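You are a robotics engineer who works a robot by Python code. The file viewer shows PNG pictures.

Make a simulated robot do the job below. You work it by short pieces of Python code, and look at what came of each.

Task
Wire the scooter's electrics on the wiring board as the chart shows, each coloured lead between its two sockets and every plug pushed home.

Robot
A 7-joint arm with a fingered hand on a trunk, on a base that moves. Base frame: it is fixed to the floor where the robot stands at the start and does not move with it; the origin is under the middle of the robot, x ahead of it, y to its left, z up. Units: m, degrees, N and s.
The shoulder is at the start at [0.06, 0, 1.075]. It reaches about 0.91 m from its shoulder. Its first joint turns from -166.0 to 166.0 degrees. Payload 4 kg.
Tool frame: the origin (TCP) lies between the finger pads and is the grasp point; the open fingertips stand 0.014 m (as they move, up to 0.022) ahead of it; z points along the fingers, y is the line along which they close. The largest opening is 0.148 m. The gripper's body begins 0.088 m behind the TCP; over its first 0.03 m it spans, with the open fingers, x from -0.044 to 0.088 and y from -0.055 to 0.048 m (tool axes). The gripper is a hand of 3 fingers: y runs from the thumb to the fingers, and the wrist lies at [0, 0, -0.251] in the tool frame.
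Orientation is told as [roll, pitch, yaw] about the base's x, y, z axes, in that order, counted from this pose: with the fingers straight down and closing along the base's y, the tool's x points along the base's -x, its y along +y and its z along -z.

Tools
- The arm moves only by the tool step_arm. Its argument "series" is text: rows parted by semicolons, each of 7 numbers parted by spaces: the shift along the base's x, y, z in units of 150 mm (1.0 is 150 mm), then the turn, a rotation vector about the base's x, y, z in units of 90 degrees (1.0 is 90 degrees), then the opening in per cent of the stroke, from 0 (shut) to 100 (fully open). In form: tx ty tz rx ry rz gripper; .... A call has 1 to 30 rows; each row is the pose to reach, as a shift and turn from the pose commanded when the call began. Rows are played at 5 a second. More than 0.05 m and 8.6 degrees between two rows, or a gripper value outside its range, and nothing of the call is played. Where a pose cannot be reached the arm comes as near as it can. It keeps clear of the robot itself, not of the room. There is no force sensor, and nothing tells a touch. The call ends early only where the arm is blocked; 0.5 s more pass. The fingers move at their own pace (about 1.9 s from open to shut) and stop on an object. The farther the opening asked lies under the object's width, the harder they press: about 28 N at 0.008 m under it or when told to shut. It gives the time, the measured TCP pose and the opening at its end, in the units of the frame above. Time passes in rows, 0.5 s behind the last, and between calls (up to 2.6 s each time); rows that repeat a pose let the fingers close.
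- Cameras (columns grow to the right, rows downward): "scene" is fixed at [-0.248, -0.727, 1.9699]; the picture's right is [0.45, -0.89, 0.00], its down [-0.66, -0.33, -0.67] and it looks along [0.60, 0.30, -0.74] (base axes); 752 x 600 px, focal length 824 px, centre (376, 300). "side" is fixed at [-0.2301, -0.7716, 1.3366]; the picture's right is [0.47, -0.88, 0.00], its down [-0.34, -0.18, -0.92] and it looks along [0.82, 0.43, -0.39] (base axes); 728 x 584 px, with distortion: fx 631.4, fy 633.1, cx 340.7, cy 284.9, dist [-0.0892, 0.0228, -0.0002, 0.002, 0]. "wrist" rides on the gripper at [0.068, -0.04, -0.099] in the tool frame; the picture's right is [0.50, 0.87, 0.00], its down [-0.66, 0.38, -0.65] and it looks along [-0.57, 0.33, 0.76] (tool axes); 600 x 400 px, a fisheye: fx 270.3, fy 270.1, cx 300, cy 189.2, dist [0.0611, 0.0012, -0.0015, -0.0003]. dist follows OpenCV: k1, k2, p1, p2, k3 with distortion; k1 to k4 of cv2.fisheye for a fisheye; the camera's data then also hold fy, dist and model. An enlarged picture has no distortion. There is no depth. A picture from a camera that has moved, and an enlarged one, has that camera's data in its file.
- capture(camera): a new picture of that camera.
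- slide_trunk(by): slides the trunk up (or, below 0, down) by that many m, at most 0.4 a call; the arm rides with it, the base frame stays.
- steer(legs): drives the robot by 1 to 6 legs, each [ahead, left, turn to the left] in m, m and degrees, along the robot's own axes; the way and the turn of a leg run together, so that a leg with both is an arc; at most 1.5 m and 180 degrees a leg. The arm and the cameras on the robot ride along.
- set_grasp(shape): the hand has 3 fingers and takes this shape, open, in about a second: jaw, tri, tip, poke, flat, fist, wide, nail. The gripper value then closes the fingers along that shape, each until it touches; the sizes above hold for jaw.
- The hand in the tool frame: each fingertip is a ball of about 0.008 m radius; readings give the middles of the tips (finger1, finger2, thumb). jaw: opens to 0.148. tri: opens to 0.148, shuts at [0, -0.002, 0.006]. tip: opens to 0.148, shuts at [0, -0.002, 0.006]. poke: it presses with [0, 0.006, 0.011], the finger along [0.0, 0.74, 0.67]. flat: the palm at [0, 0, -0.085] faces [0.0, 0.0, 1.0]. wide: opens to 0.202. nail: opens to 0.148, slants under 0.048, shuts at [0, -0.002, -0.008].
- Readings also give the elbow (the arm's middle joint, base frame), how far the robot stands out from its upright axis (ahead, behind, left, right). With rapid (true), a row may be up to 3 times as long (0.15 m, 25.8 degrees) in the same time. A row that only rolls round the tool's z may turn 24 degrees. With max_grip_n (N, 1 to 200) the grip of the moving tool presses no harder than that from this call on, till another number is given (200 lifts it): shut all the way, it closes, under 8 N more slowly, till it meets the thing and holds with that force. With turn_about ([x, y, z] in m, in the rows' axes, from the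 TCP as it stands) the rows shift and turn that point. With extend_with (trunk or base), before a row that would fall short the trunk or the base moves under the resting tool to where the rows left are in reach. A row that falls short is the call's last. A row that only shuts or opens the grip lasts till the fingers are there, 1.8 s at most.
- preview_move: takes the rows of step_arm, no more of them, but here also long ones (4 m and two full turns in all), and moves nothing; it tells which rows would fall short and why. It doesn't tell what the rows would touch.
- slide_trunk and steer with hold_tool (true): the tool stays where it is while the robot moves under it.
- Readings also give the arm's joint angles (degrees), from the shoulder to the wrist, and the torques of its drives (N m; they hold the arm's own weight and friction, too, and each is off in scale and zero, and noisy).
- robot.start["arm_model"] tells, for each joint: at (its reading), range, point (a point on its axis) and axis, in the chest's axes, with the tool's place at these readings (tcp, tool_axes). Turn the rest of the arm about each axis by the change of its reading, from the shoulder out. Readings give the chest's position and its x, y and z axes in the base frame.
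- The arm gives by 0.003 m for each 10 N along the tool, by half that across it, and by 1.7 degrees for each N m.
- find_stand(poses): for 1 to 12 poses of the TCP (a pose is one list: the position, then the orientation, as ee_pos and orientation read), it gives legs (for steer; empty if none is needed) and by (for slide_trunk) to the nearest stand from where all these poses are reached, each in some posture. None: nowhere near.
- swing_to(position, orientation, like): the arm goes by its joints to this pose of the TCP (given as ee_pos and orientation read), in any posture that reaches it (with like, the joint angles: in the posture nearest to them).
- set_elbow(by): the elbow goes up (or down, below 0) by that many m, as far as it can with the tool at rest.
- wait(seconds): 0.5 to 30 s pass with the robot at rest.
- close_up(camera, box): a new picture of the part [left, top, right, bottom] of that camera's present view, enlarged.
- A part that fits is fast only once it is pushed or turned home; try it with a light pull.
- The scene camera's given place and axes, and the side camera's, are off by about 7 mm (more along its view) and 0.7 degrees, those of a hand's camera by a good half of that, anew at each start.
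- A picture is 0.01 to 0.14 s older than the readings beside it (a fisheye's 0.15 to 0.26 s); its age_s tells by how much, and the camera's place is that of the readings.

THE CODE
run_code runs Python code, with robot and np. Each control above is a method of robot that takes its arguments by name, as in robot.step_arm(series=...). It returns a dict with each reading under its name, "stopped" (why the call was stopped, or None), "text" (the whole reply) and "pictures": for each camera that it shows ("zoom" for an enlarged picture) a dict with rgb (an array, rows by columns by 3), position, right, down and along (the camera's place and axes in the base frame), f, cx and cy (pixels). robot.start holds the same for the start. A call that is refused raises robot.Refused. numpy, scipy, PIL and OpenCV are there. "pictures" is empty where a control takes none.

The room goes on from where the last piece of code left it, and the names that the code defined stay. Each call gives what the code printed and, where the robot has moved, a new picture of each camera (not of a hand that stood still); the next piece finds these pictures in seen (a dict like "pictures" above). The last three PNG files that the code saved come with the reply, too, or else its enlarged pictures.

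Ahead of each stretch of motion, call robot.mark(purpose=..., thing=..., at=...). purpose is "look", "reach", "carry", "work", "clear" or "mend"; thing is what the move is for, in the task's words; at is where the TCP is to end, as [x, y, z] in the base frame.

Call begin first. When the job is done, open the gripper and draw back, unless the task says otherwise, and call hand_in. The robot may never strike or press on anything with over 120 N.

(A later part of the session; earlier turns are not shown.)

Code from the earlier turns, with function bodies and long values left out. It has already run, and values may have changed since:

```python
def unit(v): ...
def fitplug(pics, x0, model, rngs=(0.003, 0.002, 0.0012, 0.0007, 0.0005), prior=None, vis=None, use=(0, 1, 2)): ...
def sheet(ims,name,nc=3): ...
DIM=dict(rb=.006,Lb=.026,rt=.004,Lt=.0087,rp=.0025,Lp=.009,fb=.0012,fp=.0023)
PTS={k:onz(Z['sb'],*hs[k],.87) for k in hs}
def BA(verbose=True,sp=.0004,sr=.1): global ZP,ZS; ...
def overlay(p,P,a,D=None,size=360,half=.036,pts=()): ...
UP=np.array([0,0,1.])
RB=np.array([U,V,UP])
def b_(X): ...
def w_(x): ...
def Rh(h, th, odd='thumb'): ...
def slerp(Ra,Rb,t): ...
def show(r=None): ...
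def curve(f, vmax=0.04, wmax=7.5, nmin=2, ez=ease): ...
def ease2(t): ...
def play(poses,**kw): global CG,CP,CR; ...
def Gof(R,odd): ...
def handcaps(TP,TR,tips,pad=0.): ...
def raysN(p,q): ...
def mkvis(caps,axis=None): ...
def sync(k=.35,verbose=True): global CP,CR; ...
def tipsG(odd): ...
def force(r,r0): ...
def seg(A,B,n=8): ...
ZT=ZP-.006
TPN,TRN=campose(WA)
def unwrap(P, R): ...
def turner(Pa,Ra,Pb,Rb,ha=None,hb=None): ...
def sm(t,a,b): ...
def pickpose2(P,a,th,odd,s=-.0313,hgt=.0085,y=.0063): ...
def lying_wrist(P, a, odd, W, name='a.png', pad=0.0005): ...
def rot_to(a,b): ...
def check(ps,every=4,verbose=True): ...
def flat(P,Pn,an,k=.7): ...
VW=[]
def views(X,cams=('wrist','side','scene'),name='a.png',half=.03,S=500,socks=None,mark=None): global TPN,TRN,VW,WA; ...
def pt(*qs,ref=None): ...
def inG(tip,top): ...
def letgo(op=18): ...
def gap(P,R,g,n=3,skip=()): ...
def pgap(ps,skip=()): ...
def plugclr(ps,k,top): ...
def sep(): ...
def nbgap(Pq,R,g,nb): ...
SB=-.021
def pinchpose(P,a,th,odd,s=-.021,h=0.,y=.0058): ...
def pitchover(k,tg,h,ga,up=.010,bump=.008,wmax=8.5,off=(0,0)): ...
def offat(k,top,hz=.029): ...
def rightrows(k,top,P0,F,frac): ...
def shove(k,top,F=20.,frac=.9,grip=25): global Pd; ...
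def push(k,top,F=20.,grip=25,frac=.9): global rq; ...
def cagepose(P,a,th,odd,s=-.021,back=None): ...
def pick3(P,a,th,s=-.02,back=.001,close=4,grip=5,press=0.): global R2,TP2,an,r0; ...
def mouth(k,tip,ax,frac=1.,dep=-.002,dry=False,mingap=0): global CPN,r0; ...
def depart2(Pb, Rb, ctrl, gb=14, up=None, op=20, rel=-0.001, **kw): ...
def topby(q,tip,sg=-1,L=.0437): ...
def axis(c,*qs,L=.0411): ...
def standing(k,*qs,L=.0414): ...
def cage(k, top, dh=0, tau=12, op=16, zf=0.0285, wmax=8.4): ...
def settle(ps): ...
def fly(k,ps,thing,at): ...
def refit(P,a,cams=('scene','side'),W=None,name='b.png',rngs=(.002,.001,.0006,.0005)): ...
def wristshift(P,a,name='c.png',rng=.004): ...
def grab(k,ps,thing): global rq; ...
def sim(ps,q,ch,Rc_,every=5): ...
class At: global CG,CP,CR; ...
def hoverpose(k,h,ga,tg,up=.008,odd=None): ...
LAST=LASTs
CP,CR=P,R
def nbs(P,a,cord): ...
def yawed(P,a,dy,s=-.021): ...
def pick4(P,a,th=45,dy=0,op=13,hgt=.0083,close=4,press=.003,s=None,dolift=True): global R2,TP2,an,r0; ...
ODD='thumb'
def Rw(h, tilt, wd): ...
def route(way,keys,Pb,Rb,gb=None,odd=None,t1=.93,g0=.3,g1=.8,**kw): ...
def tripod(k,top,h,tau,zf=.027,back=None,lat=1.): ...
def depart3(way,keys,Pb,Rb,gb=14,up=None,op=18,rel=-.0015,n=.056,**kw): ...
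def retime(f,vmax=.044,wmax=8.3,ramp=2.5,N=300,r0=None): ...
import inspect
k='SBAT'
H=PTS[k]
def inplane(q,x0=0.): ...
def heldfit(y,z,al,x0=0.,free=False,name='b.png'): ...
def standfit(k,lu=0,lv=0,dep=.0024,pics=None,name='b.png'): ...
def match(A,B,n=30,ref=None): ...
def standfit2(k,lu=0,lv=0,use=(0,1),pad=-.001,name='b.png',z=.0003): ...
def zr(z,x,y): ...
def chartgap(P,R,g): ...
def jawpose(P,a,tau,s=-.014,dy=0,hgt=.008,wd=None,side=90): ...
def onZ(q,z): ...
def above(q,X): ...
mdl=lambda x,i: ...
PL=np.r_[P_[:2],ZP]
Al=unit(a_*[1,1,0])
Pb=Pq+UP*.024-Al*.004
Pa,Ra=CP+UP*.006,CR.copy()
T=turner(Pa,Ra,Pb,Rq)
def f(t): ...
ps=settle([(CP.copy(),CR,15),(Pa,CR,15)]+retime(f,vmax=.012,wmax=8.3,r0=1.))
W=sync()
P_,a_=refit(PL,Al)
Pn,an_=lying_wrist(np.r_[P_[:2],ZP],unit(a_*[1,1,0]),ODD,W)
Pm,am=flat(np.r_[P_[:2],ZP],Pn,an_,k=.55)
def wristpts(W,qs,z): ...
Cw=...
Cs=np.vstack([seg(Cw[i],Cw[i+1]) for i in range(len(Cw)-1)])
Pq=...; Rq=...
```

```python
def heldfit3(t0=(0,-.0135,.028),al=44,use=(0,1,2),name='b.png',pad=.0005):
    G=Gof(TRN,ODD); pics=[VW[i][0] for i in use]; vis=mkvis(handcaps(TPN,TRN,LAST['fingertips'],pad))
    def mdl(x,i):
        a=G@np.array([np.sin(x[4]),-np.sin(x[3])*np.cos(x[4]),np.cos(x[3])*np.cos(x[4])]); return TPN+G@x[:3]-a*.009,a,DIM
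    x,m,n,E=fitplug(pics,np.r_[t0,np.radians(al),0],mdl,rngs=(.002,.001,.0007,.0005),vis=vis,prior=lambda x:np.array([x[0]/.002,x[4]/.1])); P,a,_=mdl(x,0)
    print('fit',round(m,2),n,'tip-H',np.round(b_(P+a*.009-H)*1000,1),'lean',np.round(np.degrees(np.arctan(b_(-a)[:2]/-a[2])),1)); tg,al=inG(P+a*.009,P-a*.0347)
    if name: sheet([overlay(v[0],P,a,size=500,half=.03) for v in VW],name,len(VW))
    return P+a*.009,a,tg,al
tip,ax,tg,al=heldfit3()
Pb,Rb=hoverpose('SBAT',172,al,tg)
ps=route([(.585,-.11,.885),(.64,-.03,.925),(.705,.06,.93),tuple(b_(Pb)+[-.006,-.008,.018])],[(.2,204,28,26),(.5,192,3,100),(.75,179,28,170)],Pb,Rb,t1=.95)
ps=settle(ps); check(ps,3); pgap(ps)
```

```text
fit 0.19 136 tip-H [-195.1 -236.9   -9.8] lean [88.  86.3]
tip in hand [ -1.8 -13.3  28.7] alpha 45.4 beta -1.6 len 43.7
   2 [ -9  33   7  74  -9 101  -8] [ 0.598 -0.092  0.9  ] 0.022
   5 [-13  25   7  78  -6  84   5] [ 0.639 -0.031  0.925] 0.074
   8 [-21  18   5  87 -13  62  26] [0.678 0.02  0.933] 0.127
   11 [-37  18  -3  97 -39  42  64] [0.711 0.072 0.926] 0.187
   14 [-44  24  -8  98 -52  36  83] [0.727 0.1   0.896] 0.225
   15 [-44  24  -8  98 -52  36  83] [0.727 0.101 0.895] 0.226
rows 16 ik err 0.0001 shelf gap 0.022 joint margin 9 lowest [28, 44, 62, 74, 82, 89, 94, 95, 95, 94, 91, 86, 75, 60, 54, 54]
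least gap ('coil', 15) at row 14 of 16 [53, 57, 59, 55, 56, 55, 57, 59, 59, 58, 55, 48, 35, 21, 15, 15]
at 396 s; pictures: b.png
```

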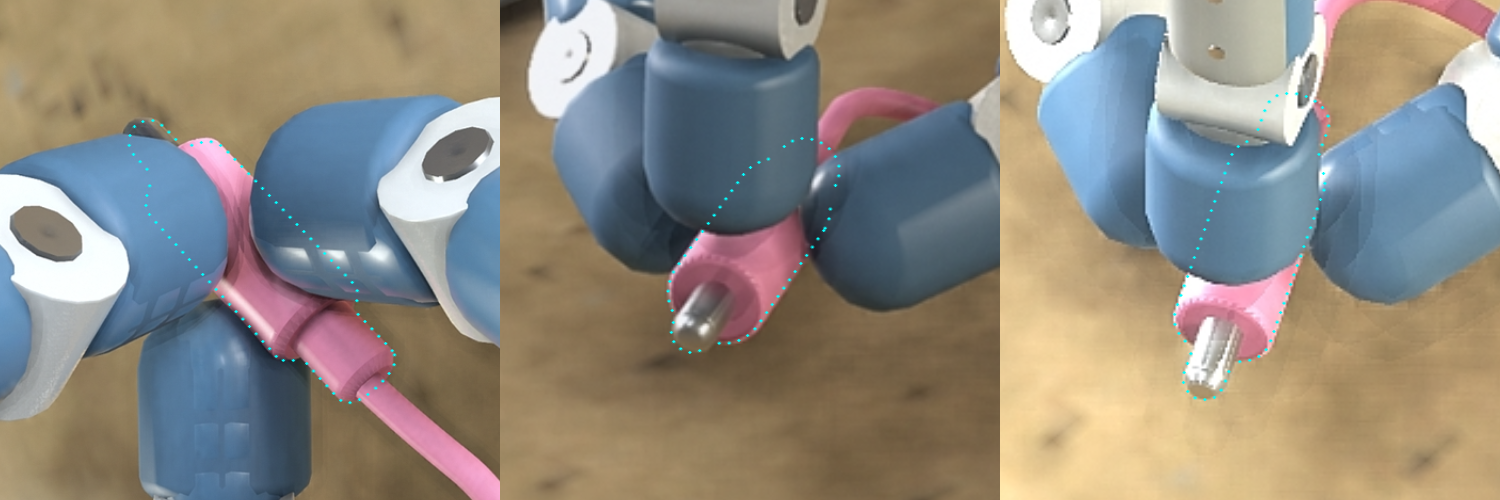

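```python
ps=route([(.585,-.10,.883),(.635,-.025,.922),(.705,.06,.93),tuple(b_(Pb)+[-.006,-.008,.018])],[(.2,204,27,38),(.5,192,6,110),(.75,179,29,168)],Pb,Rb,t1=.95)
ps=settle(ps); check(ps,30); pgap(ps)
robot.mark(purpose='carry',thing='pink lead plug to SWITCH BAT',at=Pb.tolist())
r=play(ps); show(); print(tipsG(ODD),sep())
views(H+UP*.024,half=.034,socks=[k],mark=H)
tip,ax,tg,al=heldfit3(tg,al)
```

```text
15 [-44  24  -7  98 -53  36  84] [0.727 0.101 0.895] 0.226
rows 16 ik err 0.0001 shelf gap 0.04 joint margin 10 lowest [26, 36, 52, 65, 75, 84, 91, 94, 94, 94, 91, 86, 75, 60, 54, 54]
least gap ('coil', 15) at row 14 of 16 [50, 49, 48, 45, 48, 49, 54, 57, 58, 57, 55, 48, 35, 21, 15, 15]
t 399.7 tcp(b) [0.7263 0.1026 0.8967] ori [45.3, 0.1, -113.8] open 0.0122 q [-41.9, 23.5, -5.1, 97.7, -53.2, 36.7, 83.8] elbow [ 0.3108 -0.0479  1.2071] chest [ 0.1262 -0.1598  0.9146]
tips [ 11.7   3.7   4.9 -11.8   4.4   5.1   0.3  -9.1   4. ] tau [-0.05, -20.7, -0.77, -5.17, -0.43, -0.12, -0.01]
[[11.7, 3.7, 4.9], [-11.8, 4.4, 5.1], [0.3, -9.1, 4.0]] 23.511273891475977
SBAT 2.5 ok; 
fit 0.1 64 tip-H [-1.8  2.2  8.7] lean [-0.   1.2]
tip in hand [ -0.7 -15.1  28.9] alpha 45.1 beta -1.4 len 43.7
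at 400 s; pictures: scene, wrist, side, a.png, b.png
```

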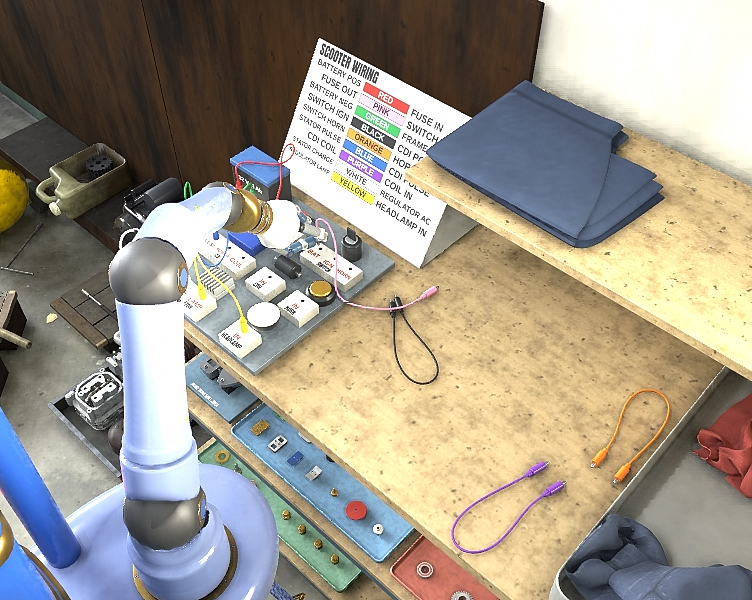

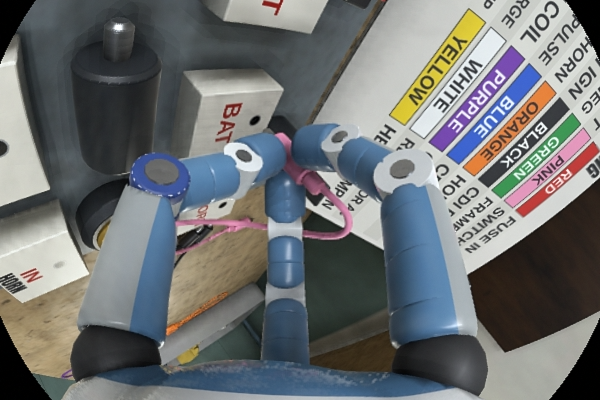

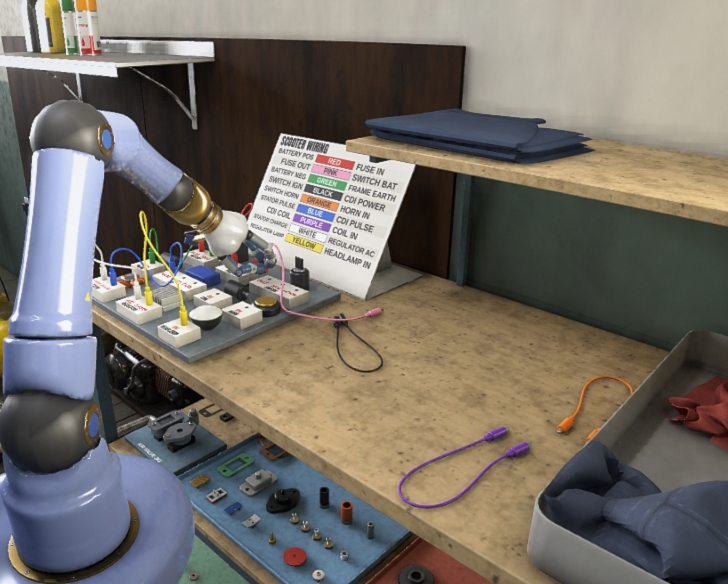

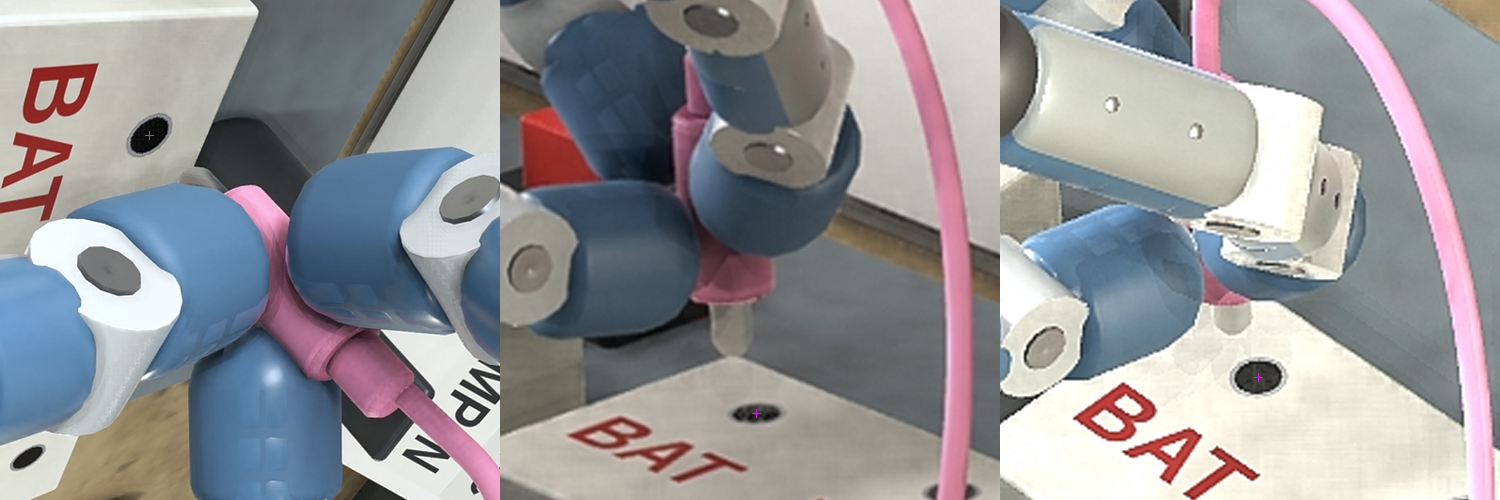

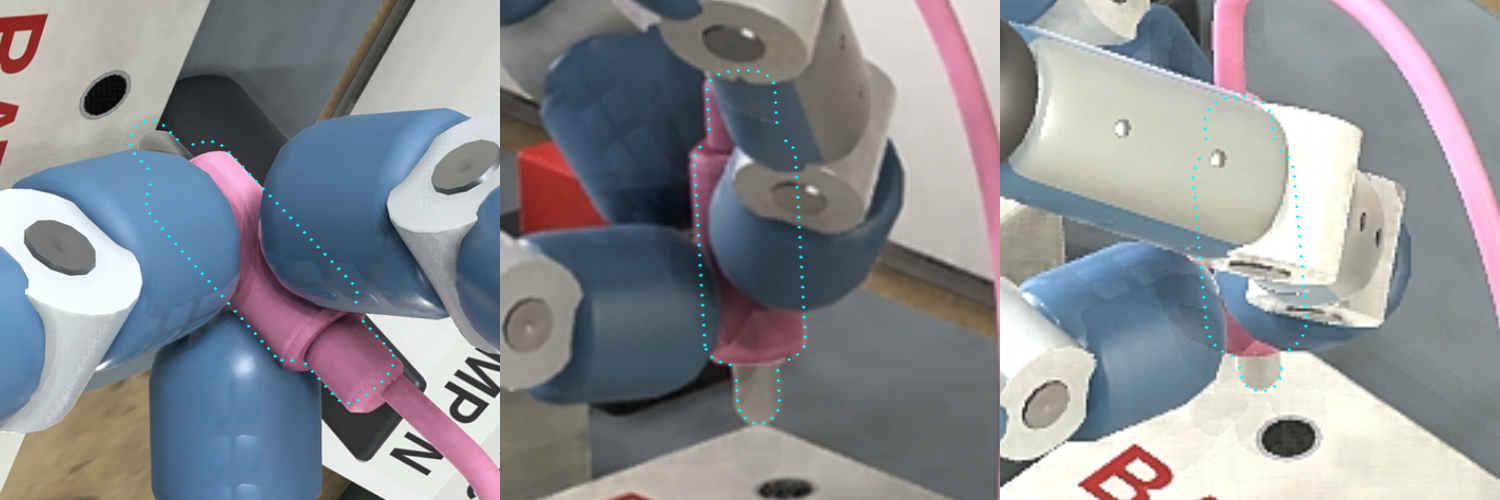

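```python
c=pt((197,184),(732,336),(1232,315),ref=H)
pt((732,336),(1232,315),ref=H)
tip,ax,top=axis(c,(397,403),(717,55))
print(b_(inplane((197,184),0.)-H)*1000)
mouth(k,tip,ax,1.,dep=-.0045,dry=True)
```

```text
point [-1.9  2.1 11.9] miss [0.7 0.6 0.2]
point [-1.2  3.1 10.8] miss [0.1 0.1]
lean [0.2 0.7] res 1.7 tip [-1.9  2.   9.3]
tip in hand [ -0.9 -14.7  28.4] alpha 45.4 beta -0.9 len 43.9
[-2.6881  3.0329 13.3815]
[('coil', 2), ('bSW', 5), ('board', 27)] tilt 46
not moved
at 400 s; pictures: none, as the robot has not moved
```

```python
tip=tip+w_([.0001,.0003,-.0002])
robot.mark(purpose='carry',thing='pink lead plug into SWITCH BAT',at=(CP-UP*.012).tolist())
f=mouth(k,tip,ax,1.,dep=-.0045)
views(H+UP*.022,half=.034,mark=H)
```

```text
[('coil', 3), ('bSW', 5), ('board', 27)] tilt 46
F [-0.7 -0.3  5.1] tips [[12.3, 4.8, 5.1], [-10.8, 5.3, 4.6], [0.3, -9.1, 4.0]] lag [-0.4  1.4  1.4]
at 401 s; pictures: scene, wrist, side, a.png
```

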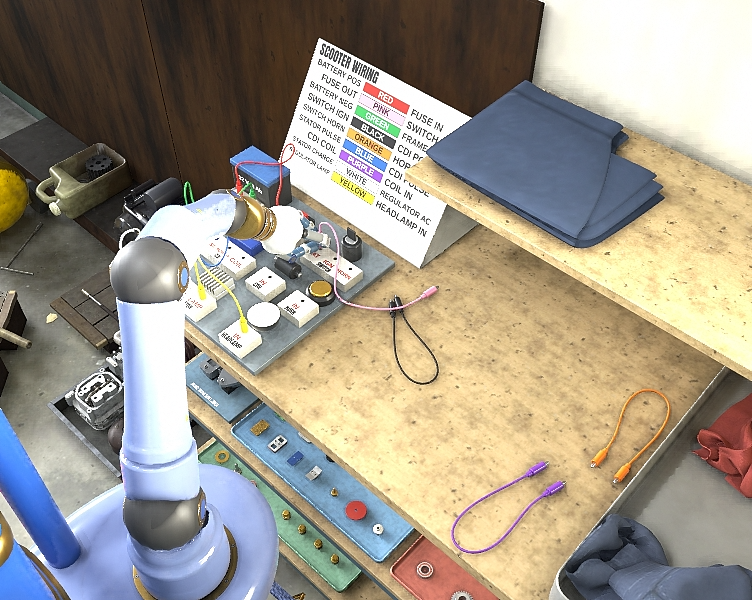

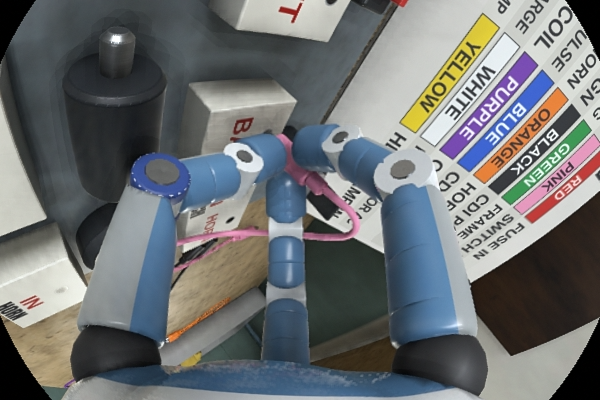

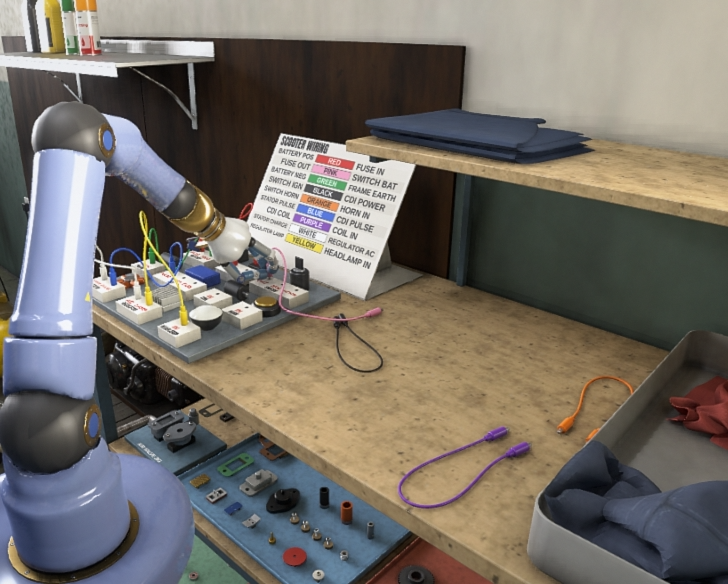

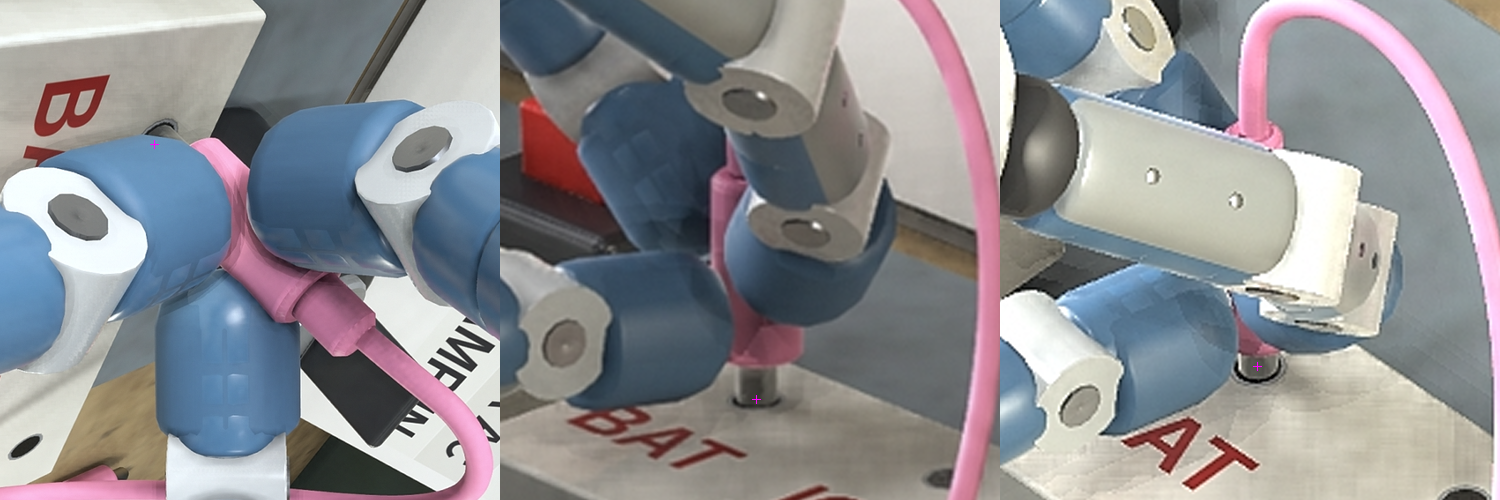

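```python
robot.mark(purpose='work',thing='regrip pink plug in SWITCH BAT for the push',at=CP.tolist())
letgo(12)
views(H+UP*.028,half=.042,mark=H)
P_,a_,top=standfit2(k,0,0,use=(0,1,2),pad=.0005)
```

```text
open 0.0158 [[14.2, 6.1, 4.5], [-13.3, 7.1, 5.1], [0.4, -9.9, 2.9]]
lean [ 4.3 -3.9] ball centre [ 0.  -0.7  0.8] 0.14 44
tip in hand [ -1.4 -11.9  24.5] alpha 49.8 beta 2.3 len 43.7
tips along/off [(np.float64(17.0), np.float64(17.0)), (np.float64(18.5), np.float64(11.1)), (np.float64(6.4), np.float64(15.4))]
at 402 s; pictures: scene, wrist, side, a.png, b.png
```

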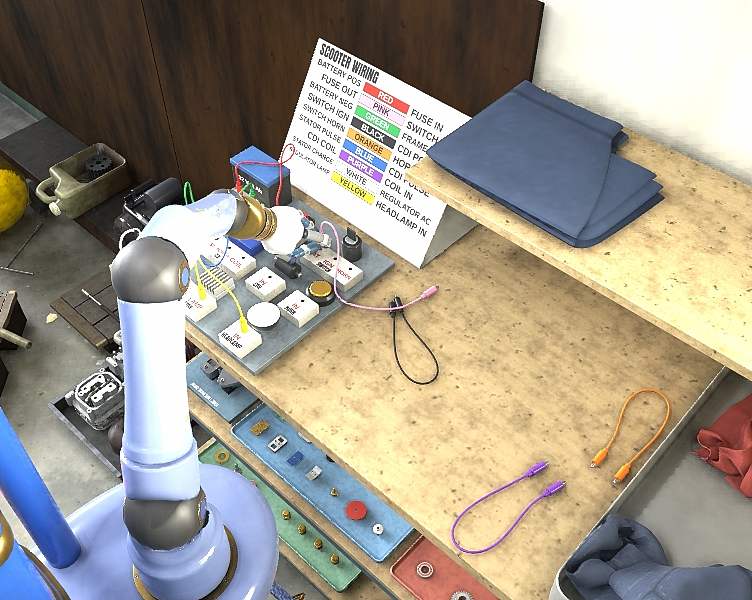

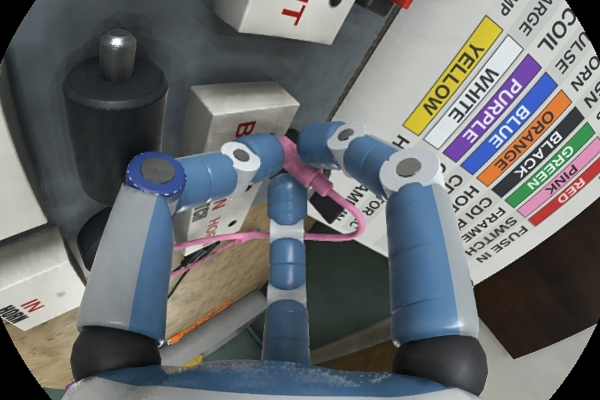

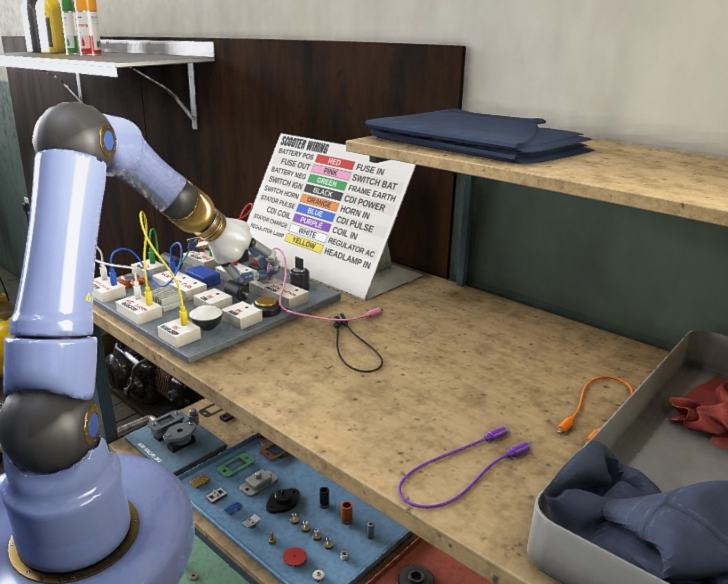

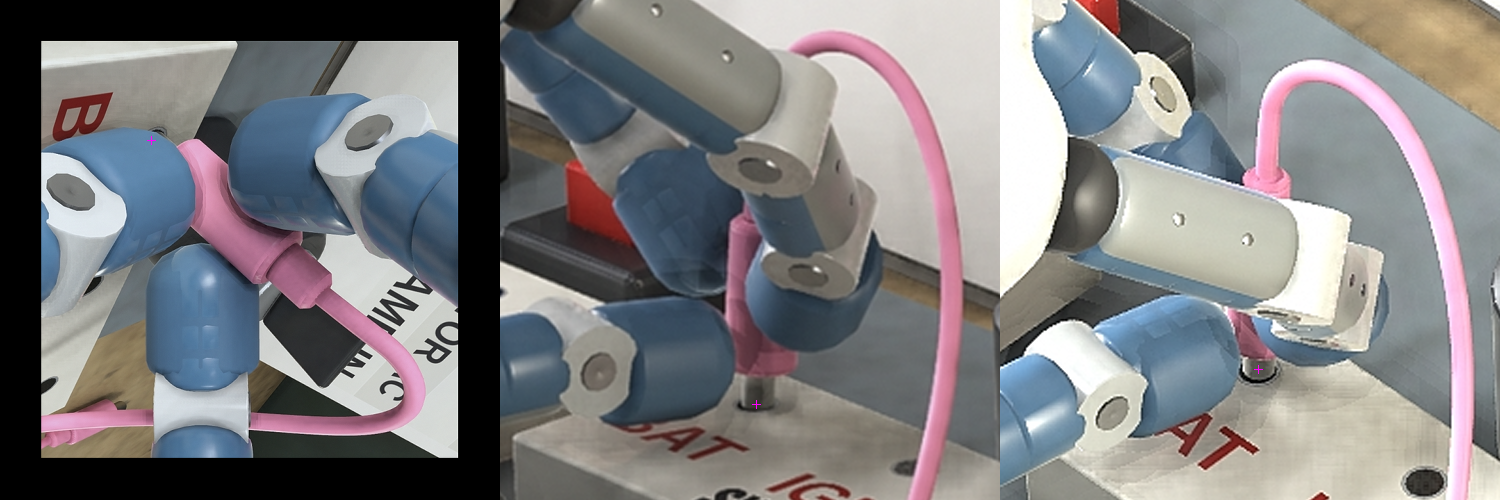

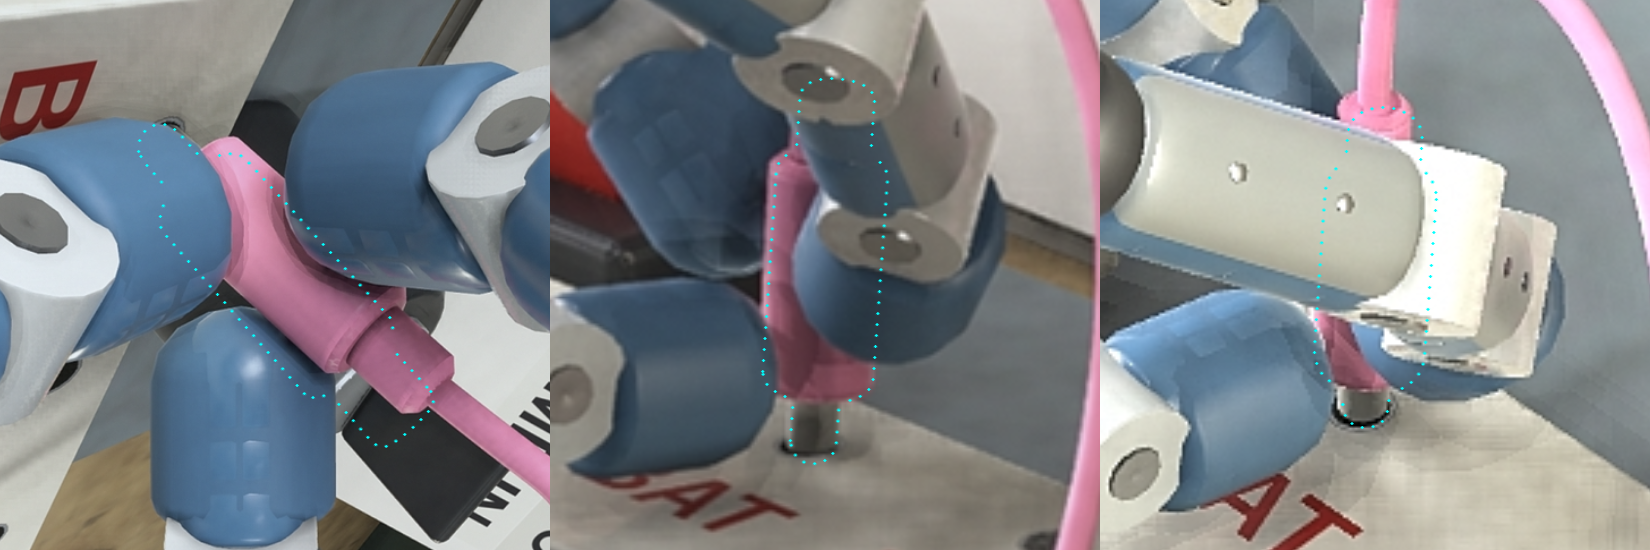

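```python
pt((320,293),(1266,182),ref=H)
top=standing(k,(320,293),(1266,182))
Cc=match([(390,345),(420,395),(390,425),(320,428),(255,421),(150,420)],[(790,60),(815,40),(850,42),(895,80),(930,150),(950,260),(945,380),(925,495)])
Cs=np.vstack([seg(top,Cc[0])]+[seg(Cc[i],Cc[i+1]) for i in range(len(Cc)-1)])
print('now',nbgap(CP,CR,12,[(Cs,.0018)]))
for dh,tau in ((0,27),(-15,27),(-30,27),(-30,20)):
    print(dh,tau); ps=cage(k,top,dh,tau,op=12,zf=.0275); print('cord',[nbgap(*p,[(Cs,.0018)])[0][0] for p in ps])
```

```text
point [ 5.1  0.4 40.4] miss [0.3 0.3]
top [ 5.   0.4 40.6] lean [7.1 0.6] res 0.6
[390. 345.] [903.  97.] [ 25.  -11.7  51.9] 0.1
[420. 395.] [815.  40.] [12.4 -4.2 63.3] 0.0
[390. 425.] [801.  51.] [ 6.  -8.1 63.9] 0.0
[320. 428.] [917. 123.] [ 12.9 -28.7  54.7] 0.1
[255. 421.] [939. 199.] [  9.2 -37.9  44.7] 0.1
[150. 420.] [947. 322.] [ -1.6 -51.4  29.7] 0.0
now ([5.4], 38.0)
0 27
to plug [[-0.5, 1.8, 3.0], [0.2, 1.7, 2.3], [1.5, 2.1, 1.5], [2.5, 2.6, 0.8]]
least gap ('bSW', 2) at row 0 of 4 [2, 6, 10, 13]
cord [2.3, -2.5, -7.3, -9.7]
-15 27
to plug [[-0.7, 1.9, 3.1], [-0.4, 1.9, 2.6], [0.2, 2.2, 2.0], [1.2, 2.6, 1.4], [2.1, 2.8, 1.0]]
least gap ('bSW', 2) at row 0 of 5 [2, 4, 8, 11, 13]
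cord [3.1, 0.3, -2.4, -3.7, -3.9]
-30 27
to plug [[-0.7, 2.0, 3.2], [-0.7, 2.0, 2.9], [-0.7, 2.2, 2.5], [-0.4, 2.6, 2.1], [0.2, 2.9, 1.7], [1.0, 3.0, 1.5], [1.7, 2.9, 1.4]]
least gap ('coil', 1) at row 0 of 7 [1, 3, 5, 7, 10, 12, 14]
cord [3.9, 2.1, 0.5, -0.4, 0.1, 1.4, 3.0]
-30 20
to plug [[-0.7, 2.0, 3.4], [-0.7, 1.9, 3.3], [-0.7, 2.1, 3.1], [-0.4, 2.4, 2.9], [0.1, 2.7, 2.7], [0.8, 2.9, 2.4], [1.6, 2.9, 2.2], [2.3, 2.9, 2.0]]
least gap ('coil', 1) at row 0 of 8 [1, 2, 5, 7, 9, 12, 14, 15]
cord [3.9, 2.0, 0.2, -1.2, -1.7, -1.1, 0.1, 1.5]
at 402 s; pictures: none, as the robot has not moved
```

```python
Cs=np.vstack([seg(top,Cc[2])]+[seg(Cc[i],Cc[i+1]) for i in range(2,len(Cc)-1)])
def cage2(k,top,dh=0,tau=25,op=14,zf=.0275,ph=1.,pt_=1.3,up0=.0015,wmax=8.4,fwd=0.):
    H=PTS[k]; ax=unit(top-H); Pa,Ra=CP+UP*up0,CR.copy(); tv,h=unwrap(Pa,Ra)
    R0=Rh(h+dh,-tau); Rb=rot_to(UP,ax)@R0; Pb=H+ax*zf-Rb[:,2]*.0055+Rb[:,1]*fwd
    t0=np.degrees(np.linalg.norm(tv)); A0=Ra@Rh(h,-t0).T; A1=rot_to(UP,ax)
    f=lambda t:(Pa+(Pb-Pa)*t,slerp(A0,A1,t**pt_)@Rh(h+dh*t**ph,-(t0+(tau-t0)*t**pt_)),op)
    ps=[(Pa,Ra,op)]+curve(f,.02,wmax,ez=ease2); plugclr(ps,k,top); pgap(ps); return ps
for dh,tau in ((-30,27),(-38,27)):
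    ps=cage2(k,top,dh,tau); print('cord',[nbgap(*p,[(Cs,.0018)])[0][0] for p in ps])
ps=settle(cage2(k,top,-34,27)); check(ps,30)
r=play(ps); rq=LAST; print(tipsG(ODD))
views(H+UP*.028,half=.042,mark=H)
```

```text
to plug [[0.5, 3.5, 4.5], [0.0, 3.7, 3.8], [-0.1, 4.1, 3.1], [0.5, 4.3, 2.6], [1.7, 4.3, 2.3], [3.0, 4.2, 2.2], [4.0, 4.0, 2.1]]
least gap ('coil', -2) at row 0 of 7 [-2, 0, 3, 5, 8, 10, 12]
cord [4.8, 5.1, 5.3, 5.4, 5.1, 4.9, 4.8]
to plug [[0.5, 3.5, 4.5], [-0.0, 3.8, 3.8], [-0.4, 4.2, 3.2], [-0.1, 4.6, 2.7], [0.8, 4.7, 2.3], [2.0, 4.6, 2.1], [3.1, 4.3, 2.1], [4.0, 4.0, 2.1]]
least gap ('coil', -2) at row 0 of 8 [-2, 0, 3, 4, 6, 9, 10, 12]
cord [4.8, 5.5, 6.2, 6.9, 7.6, 8.2, 8.7, 9.2]
to plug [[0.5, 3.5, 4.5], [0.0, 3.8, 3.9], [-0.3, 4.1, 3.3], [0.0, 4.4, 2.8], [0.9, 4.5, 2.4], [2.0, 4.4, 2.2], [3.2, 4.2, 2.1], [4.0, 4.0, 2.1]]
least gap ('coil', -2) at row 0 of 8 [-2, 0, 3, 4, 6, 9, 11, 12]
   8 [-34  49   0  46 -23  85  77] [0.74  0.099 0.89 ] 0.214
rows 9 ik err 0.0001 shelf gap 0.214 joint margin 30 lowest [36, 37, 39, 41, 43, 45, 47, 48, 48]
[[16.2, 9.3, 6.1], [-16.3, 9.0, 6.2], [-0.3, -17.7, 4.9]]
at 404 s; pictures: scene, wrist, side, a.png
```

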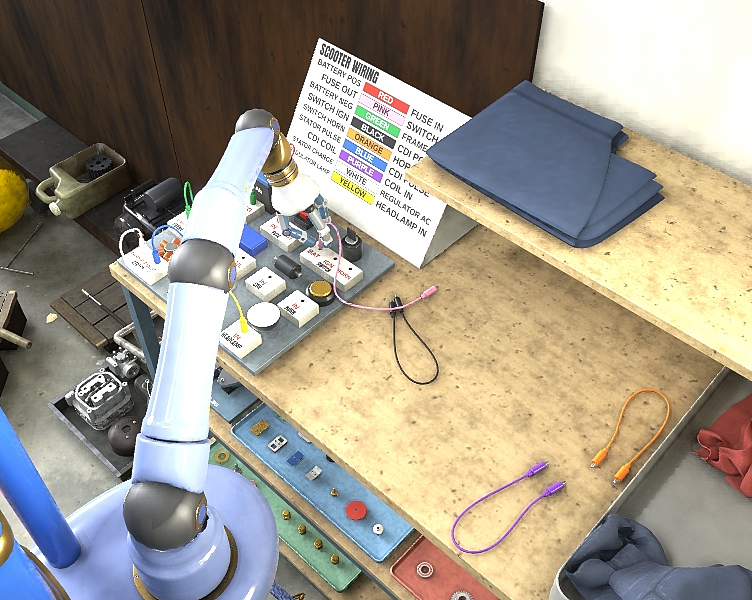

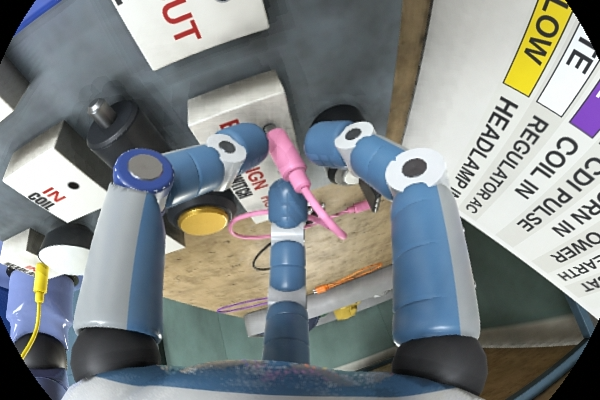

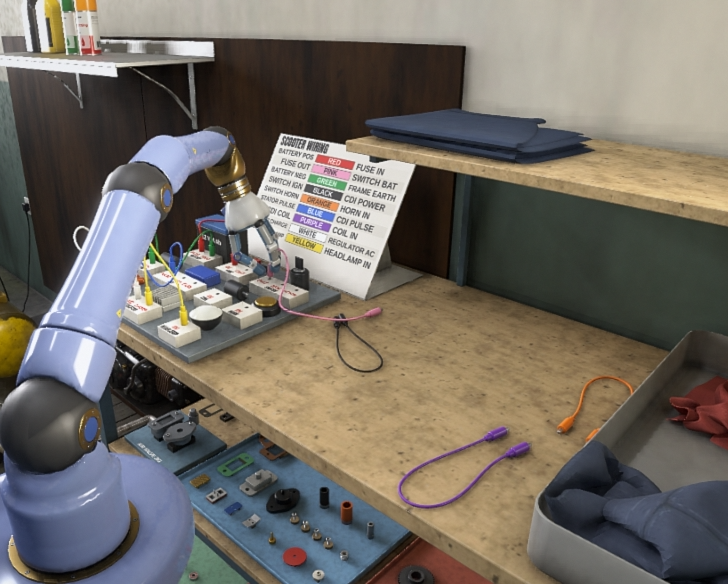

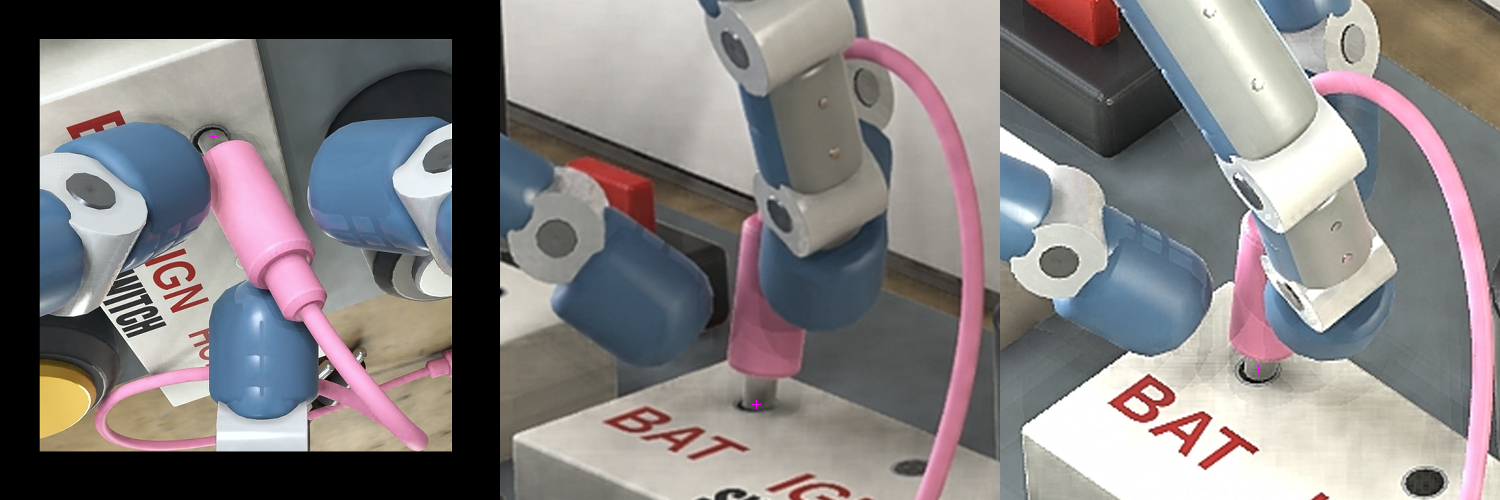

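```python
P_,a_,top=standfit2(k,7,-2,use=(0,1,2),pad=.0005,z=-.001)
G=Gof(TRN,ODD); o=G.T@(P_-TPN); d=G.T@a_; print('axis at tip level',np.round((o+d*(.0055-o[2])/d[2])*1000,1))
```

```text
lean [ 8.3 -2.6] ball centre [-0.1 -0.8  0.3] 0.14 154
tip in hand [  0.5 -12.6  32.2] alpha 29.6 beta 1.4 len 43.7
tips along/off [(np.float64(24.1), np.float64(17.6)), (np.float64(24.7), np.float64(17.0)), (np.float64(12.2), np.float64(18.0))]
axis at tip level [-0.3  2.6  5.5]
at 404 s; pictures: b.png
```

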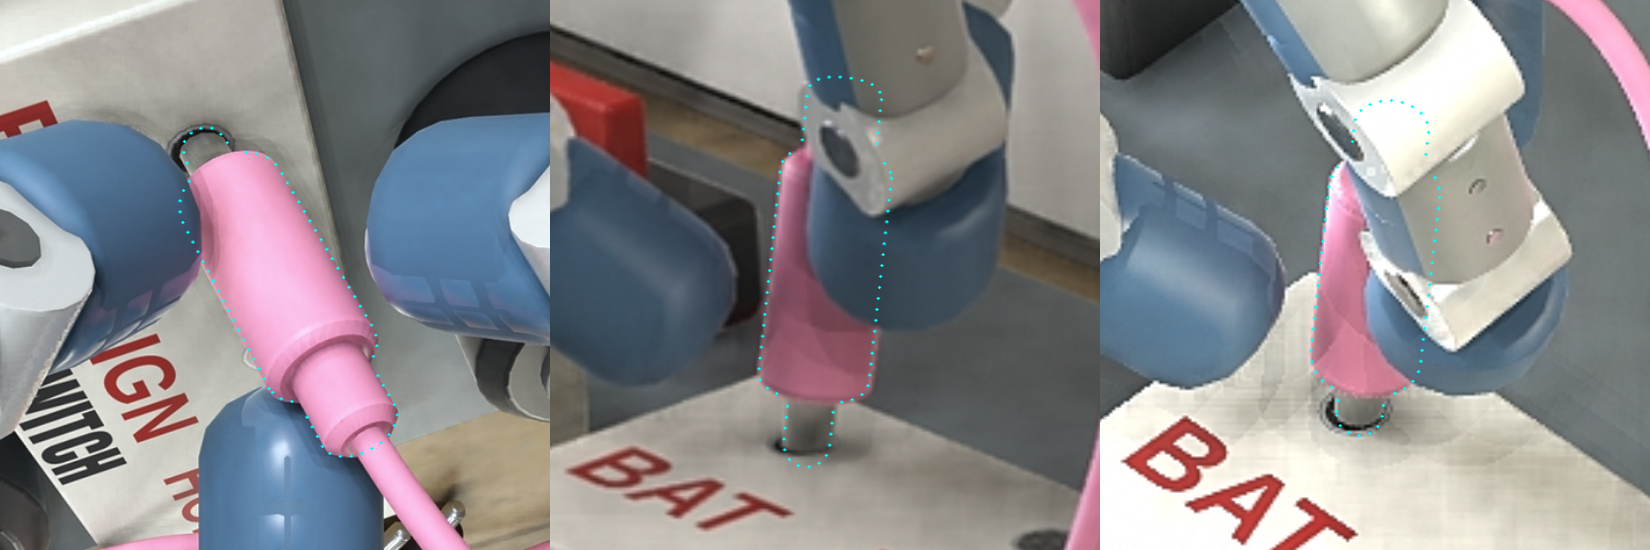

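```python
sh=Gof(CR,ODD)[:,1]*.003; sh=sh-a_*(sh@a_)
robot.mark(purpose='work',thing='push pink plug in SWITCH BAT home',at=(CP-UP*.007).tolist())
Pn_=CP+sh
r=play([(Pn_,CR,14),(Pn_,CR,0)],max_grip_n=25); t=np.array(tipsG(ODD)); print(t.tolist(),np.linalg.norm(t[:,:2],axis=1),force(r,rq))
views(H+UP*.022,half=.034,mark=H)
P_,a_,top=standfit2(k,8,-2,use=(0,1,2),pad=.0005,z=.0005)
```

```text
[[10.3, 4.9, 5.7], [-12.0, 6.5, 5.5], [0.4, -13.4, 6.3]] [11.4061 13.6473 13.406 ] [-0.8  0.6  0.4]
lean [15.2 -3.3] ball centre [ 0.3 -0.9  0.4] 0.15 89
tip in hand [ -1.6 -15.6  30.5] alpha 35.3 beta -2.9 len 43.7
tips along/off [(np.float64(23.7), np.float64(10.5)), (np.float64(23.6), np.float64(12.6)), (np.float64(12.1), np.float64(12.2))]
at 405 s; pictures: scene, wrist, side, a.png, b.png
```

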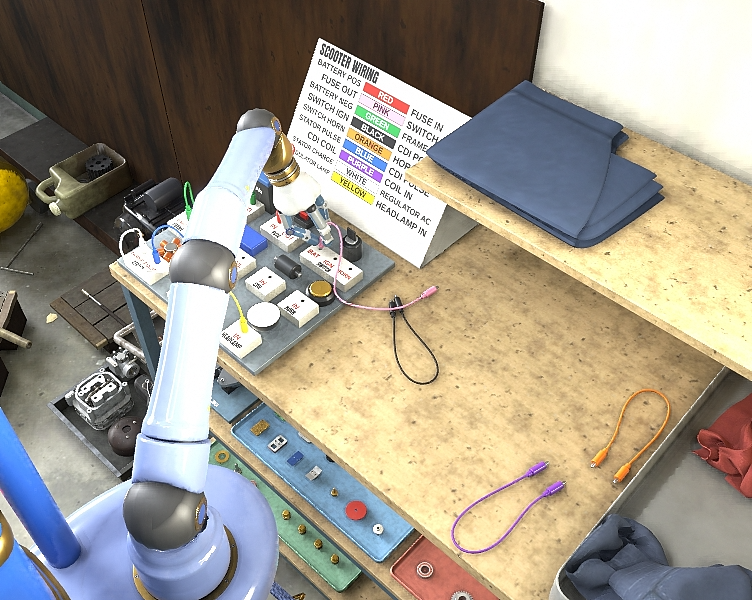

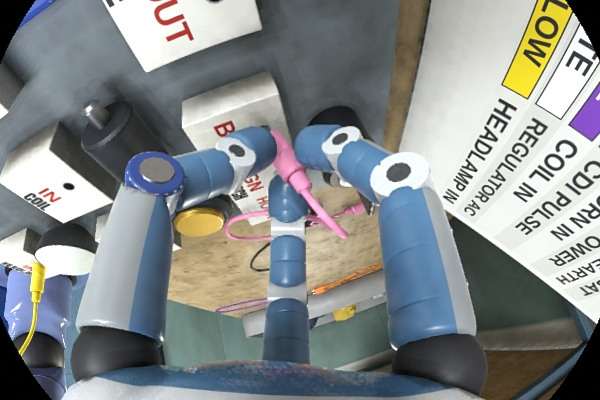

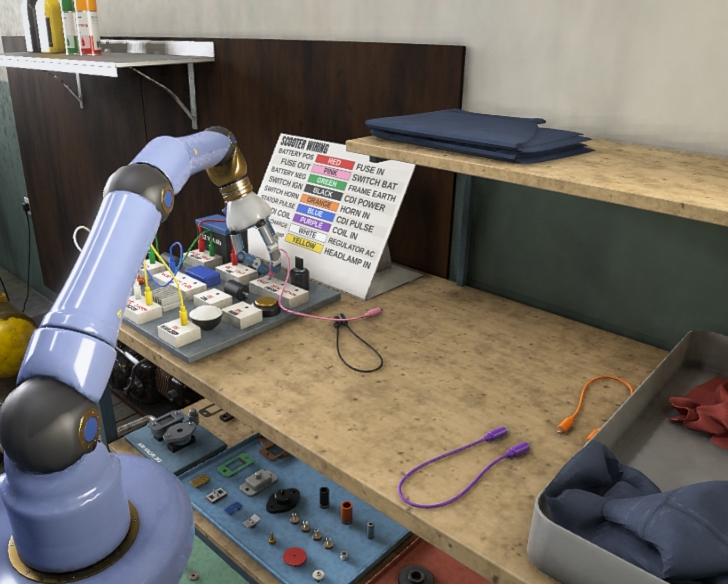

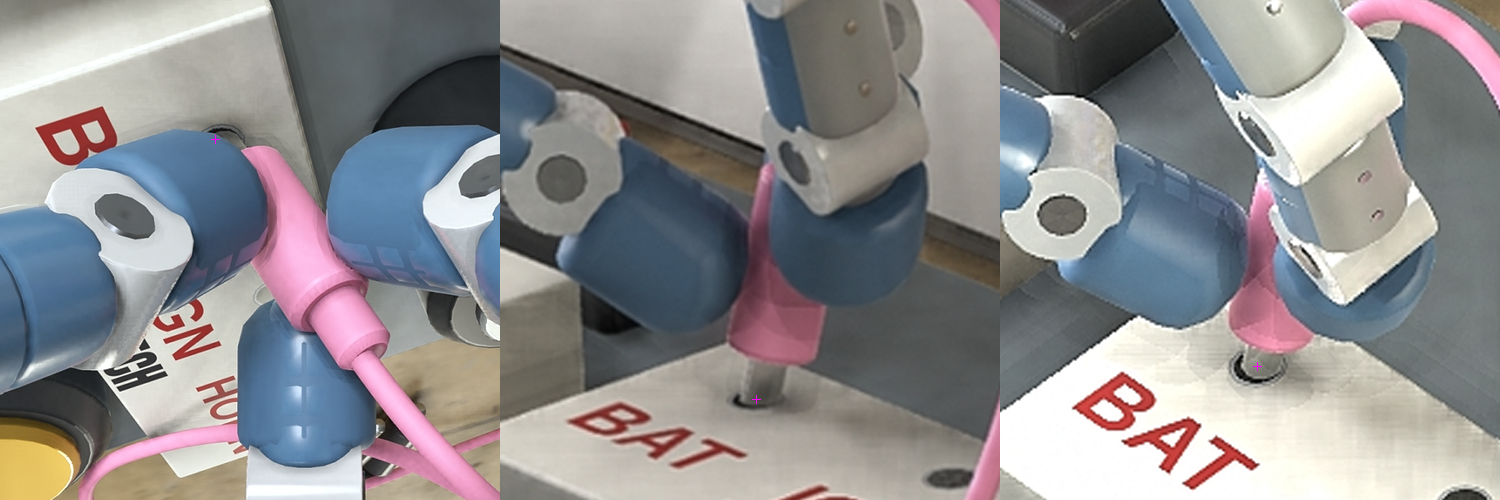

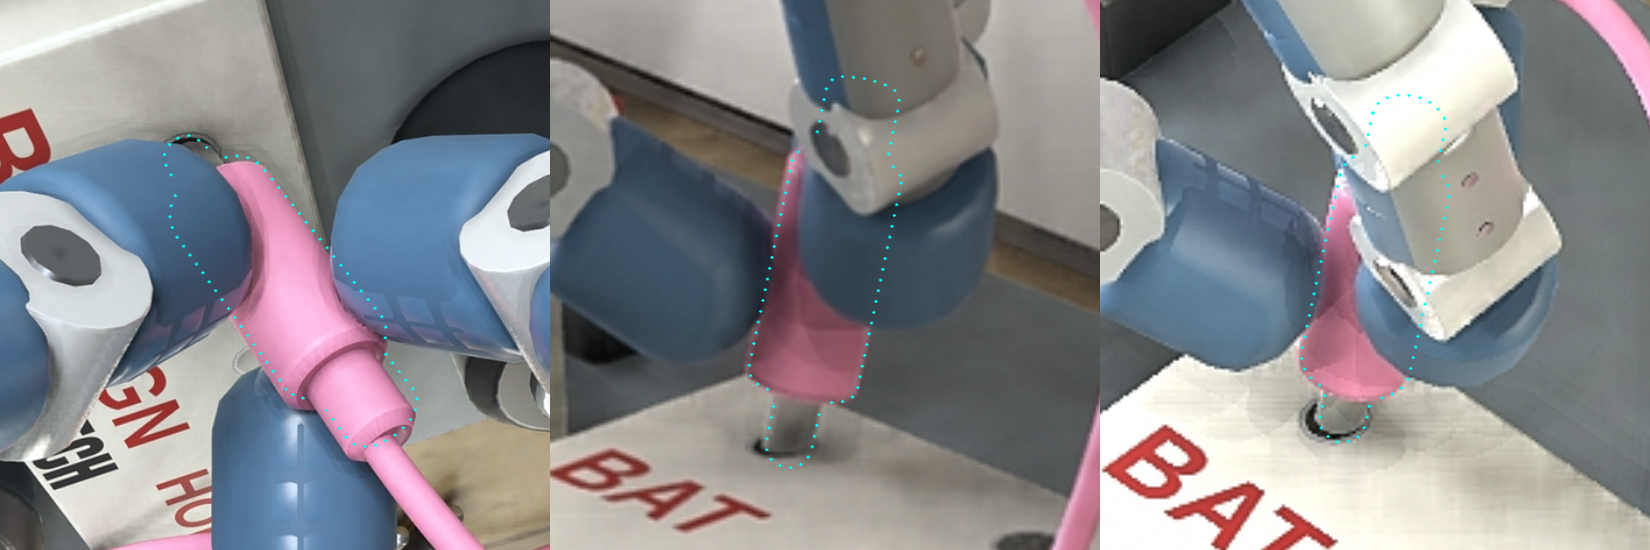

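```python
top=H+unit(top-H)*.0424
ps=rightrows(k,top,CP.copy(),25,.9); print(gap(ps[-1][0]+UP*.010,ps[-1][1],6))
r=shove(k,top,F=25)
```

```text
[('bSW', 5), ('coil', 14), ('bFUSE', 21)]
lean [15.4 -4.5] depth 1.3
[('bSW', 3), ('coil', 13), ('bFUSE', 20)]
push F [-1.5  4.9 13.9] gone down 10.8 lag [-0.5  1.6  6.3] tips [[10.0, 6.3, 5.6], [-10.9, 8.0, 5.1], [-0.4, -7.7, 3.5]]
at 407 s; pictures: scene, wrist, side, b.png
```

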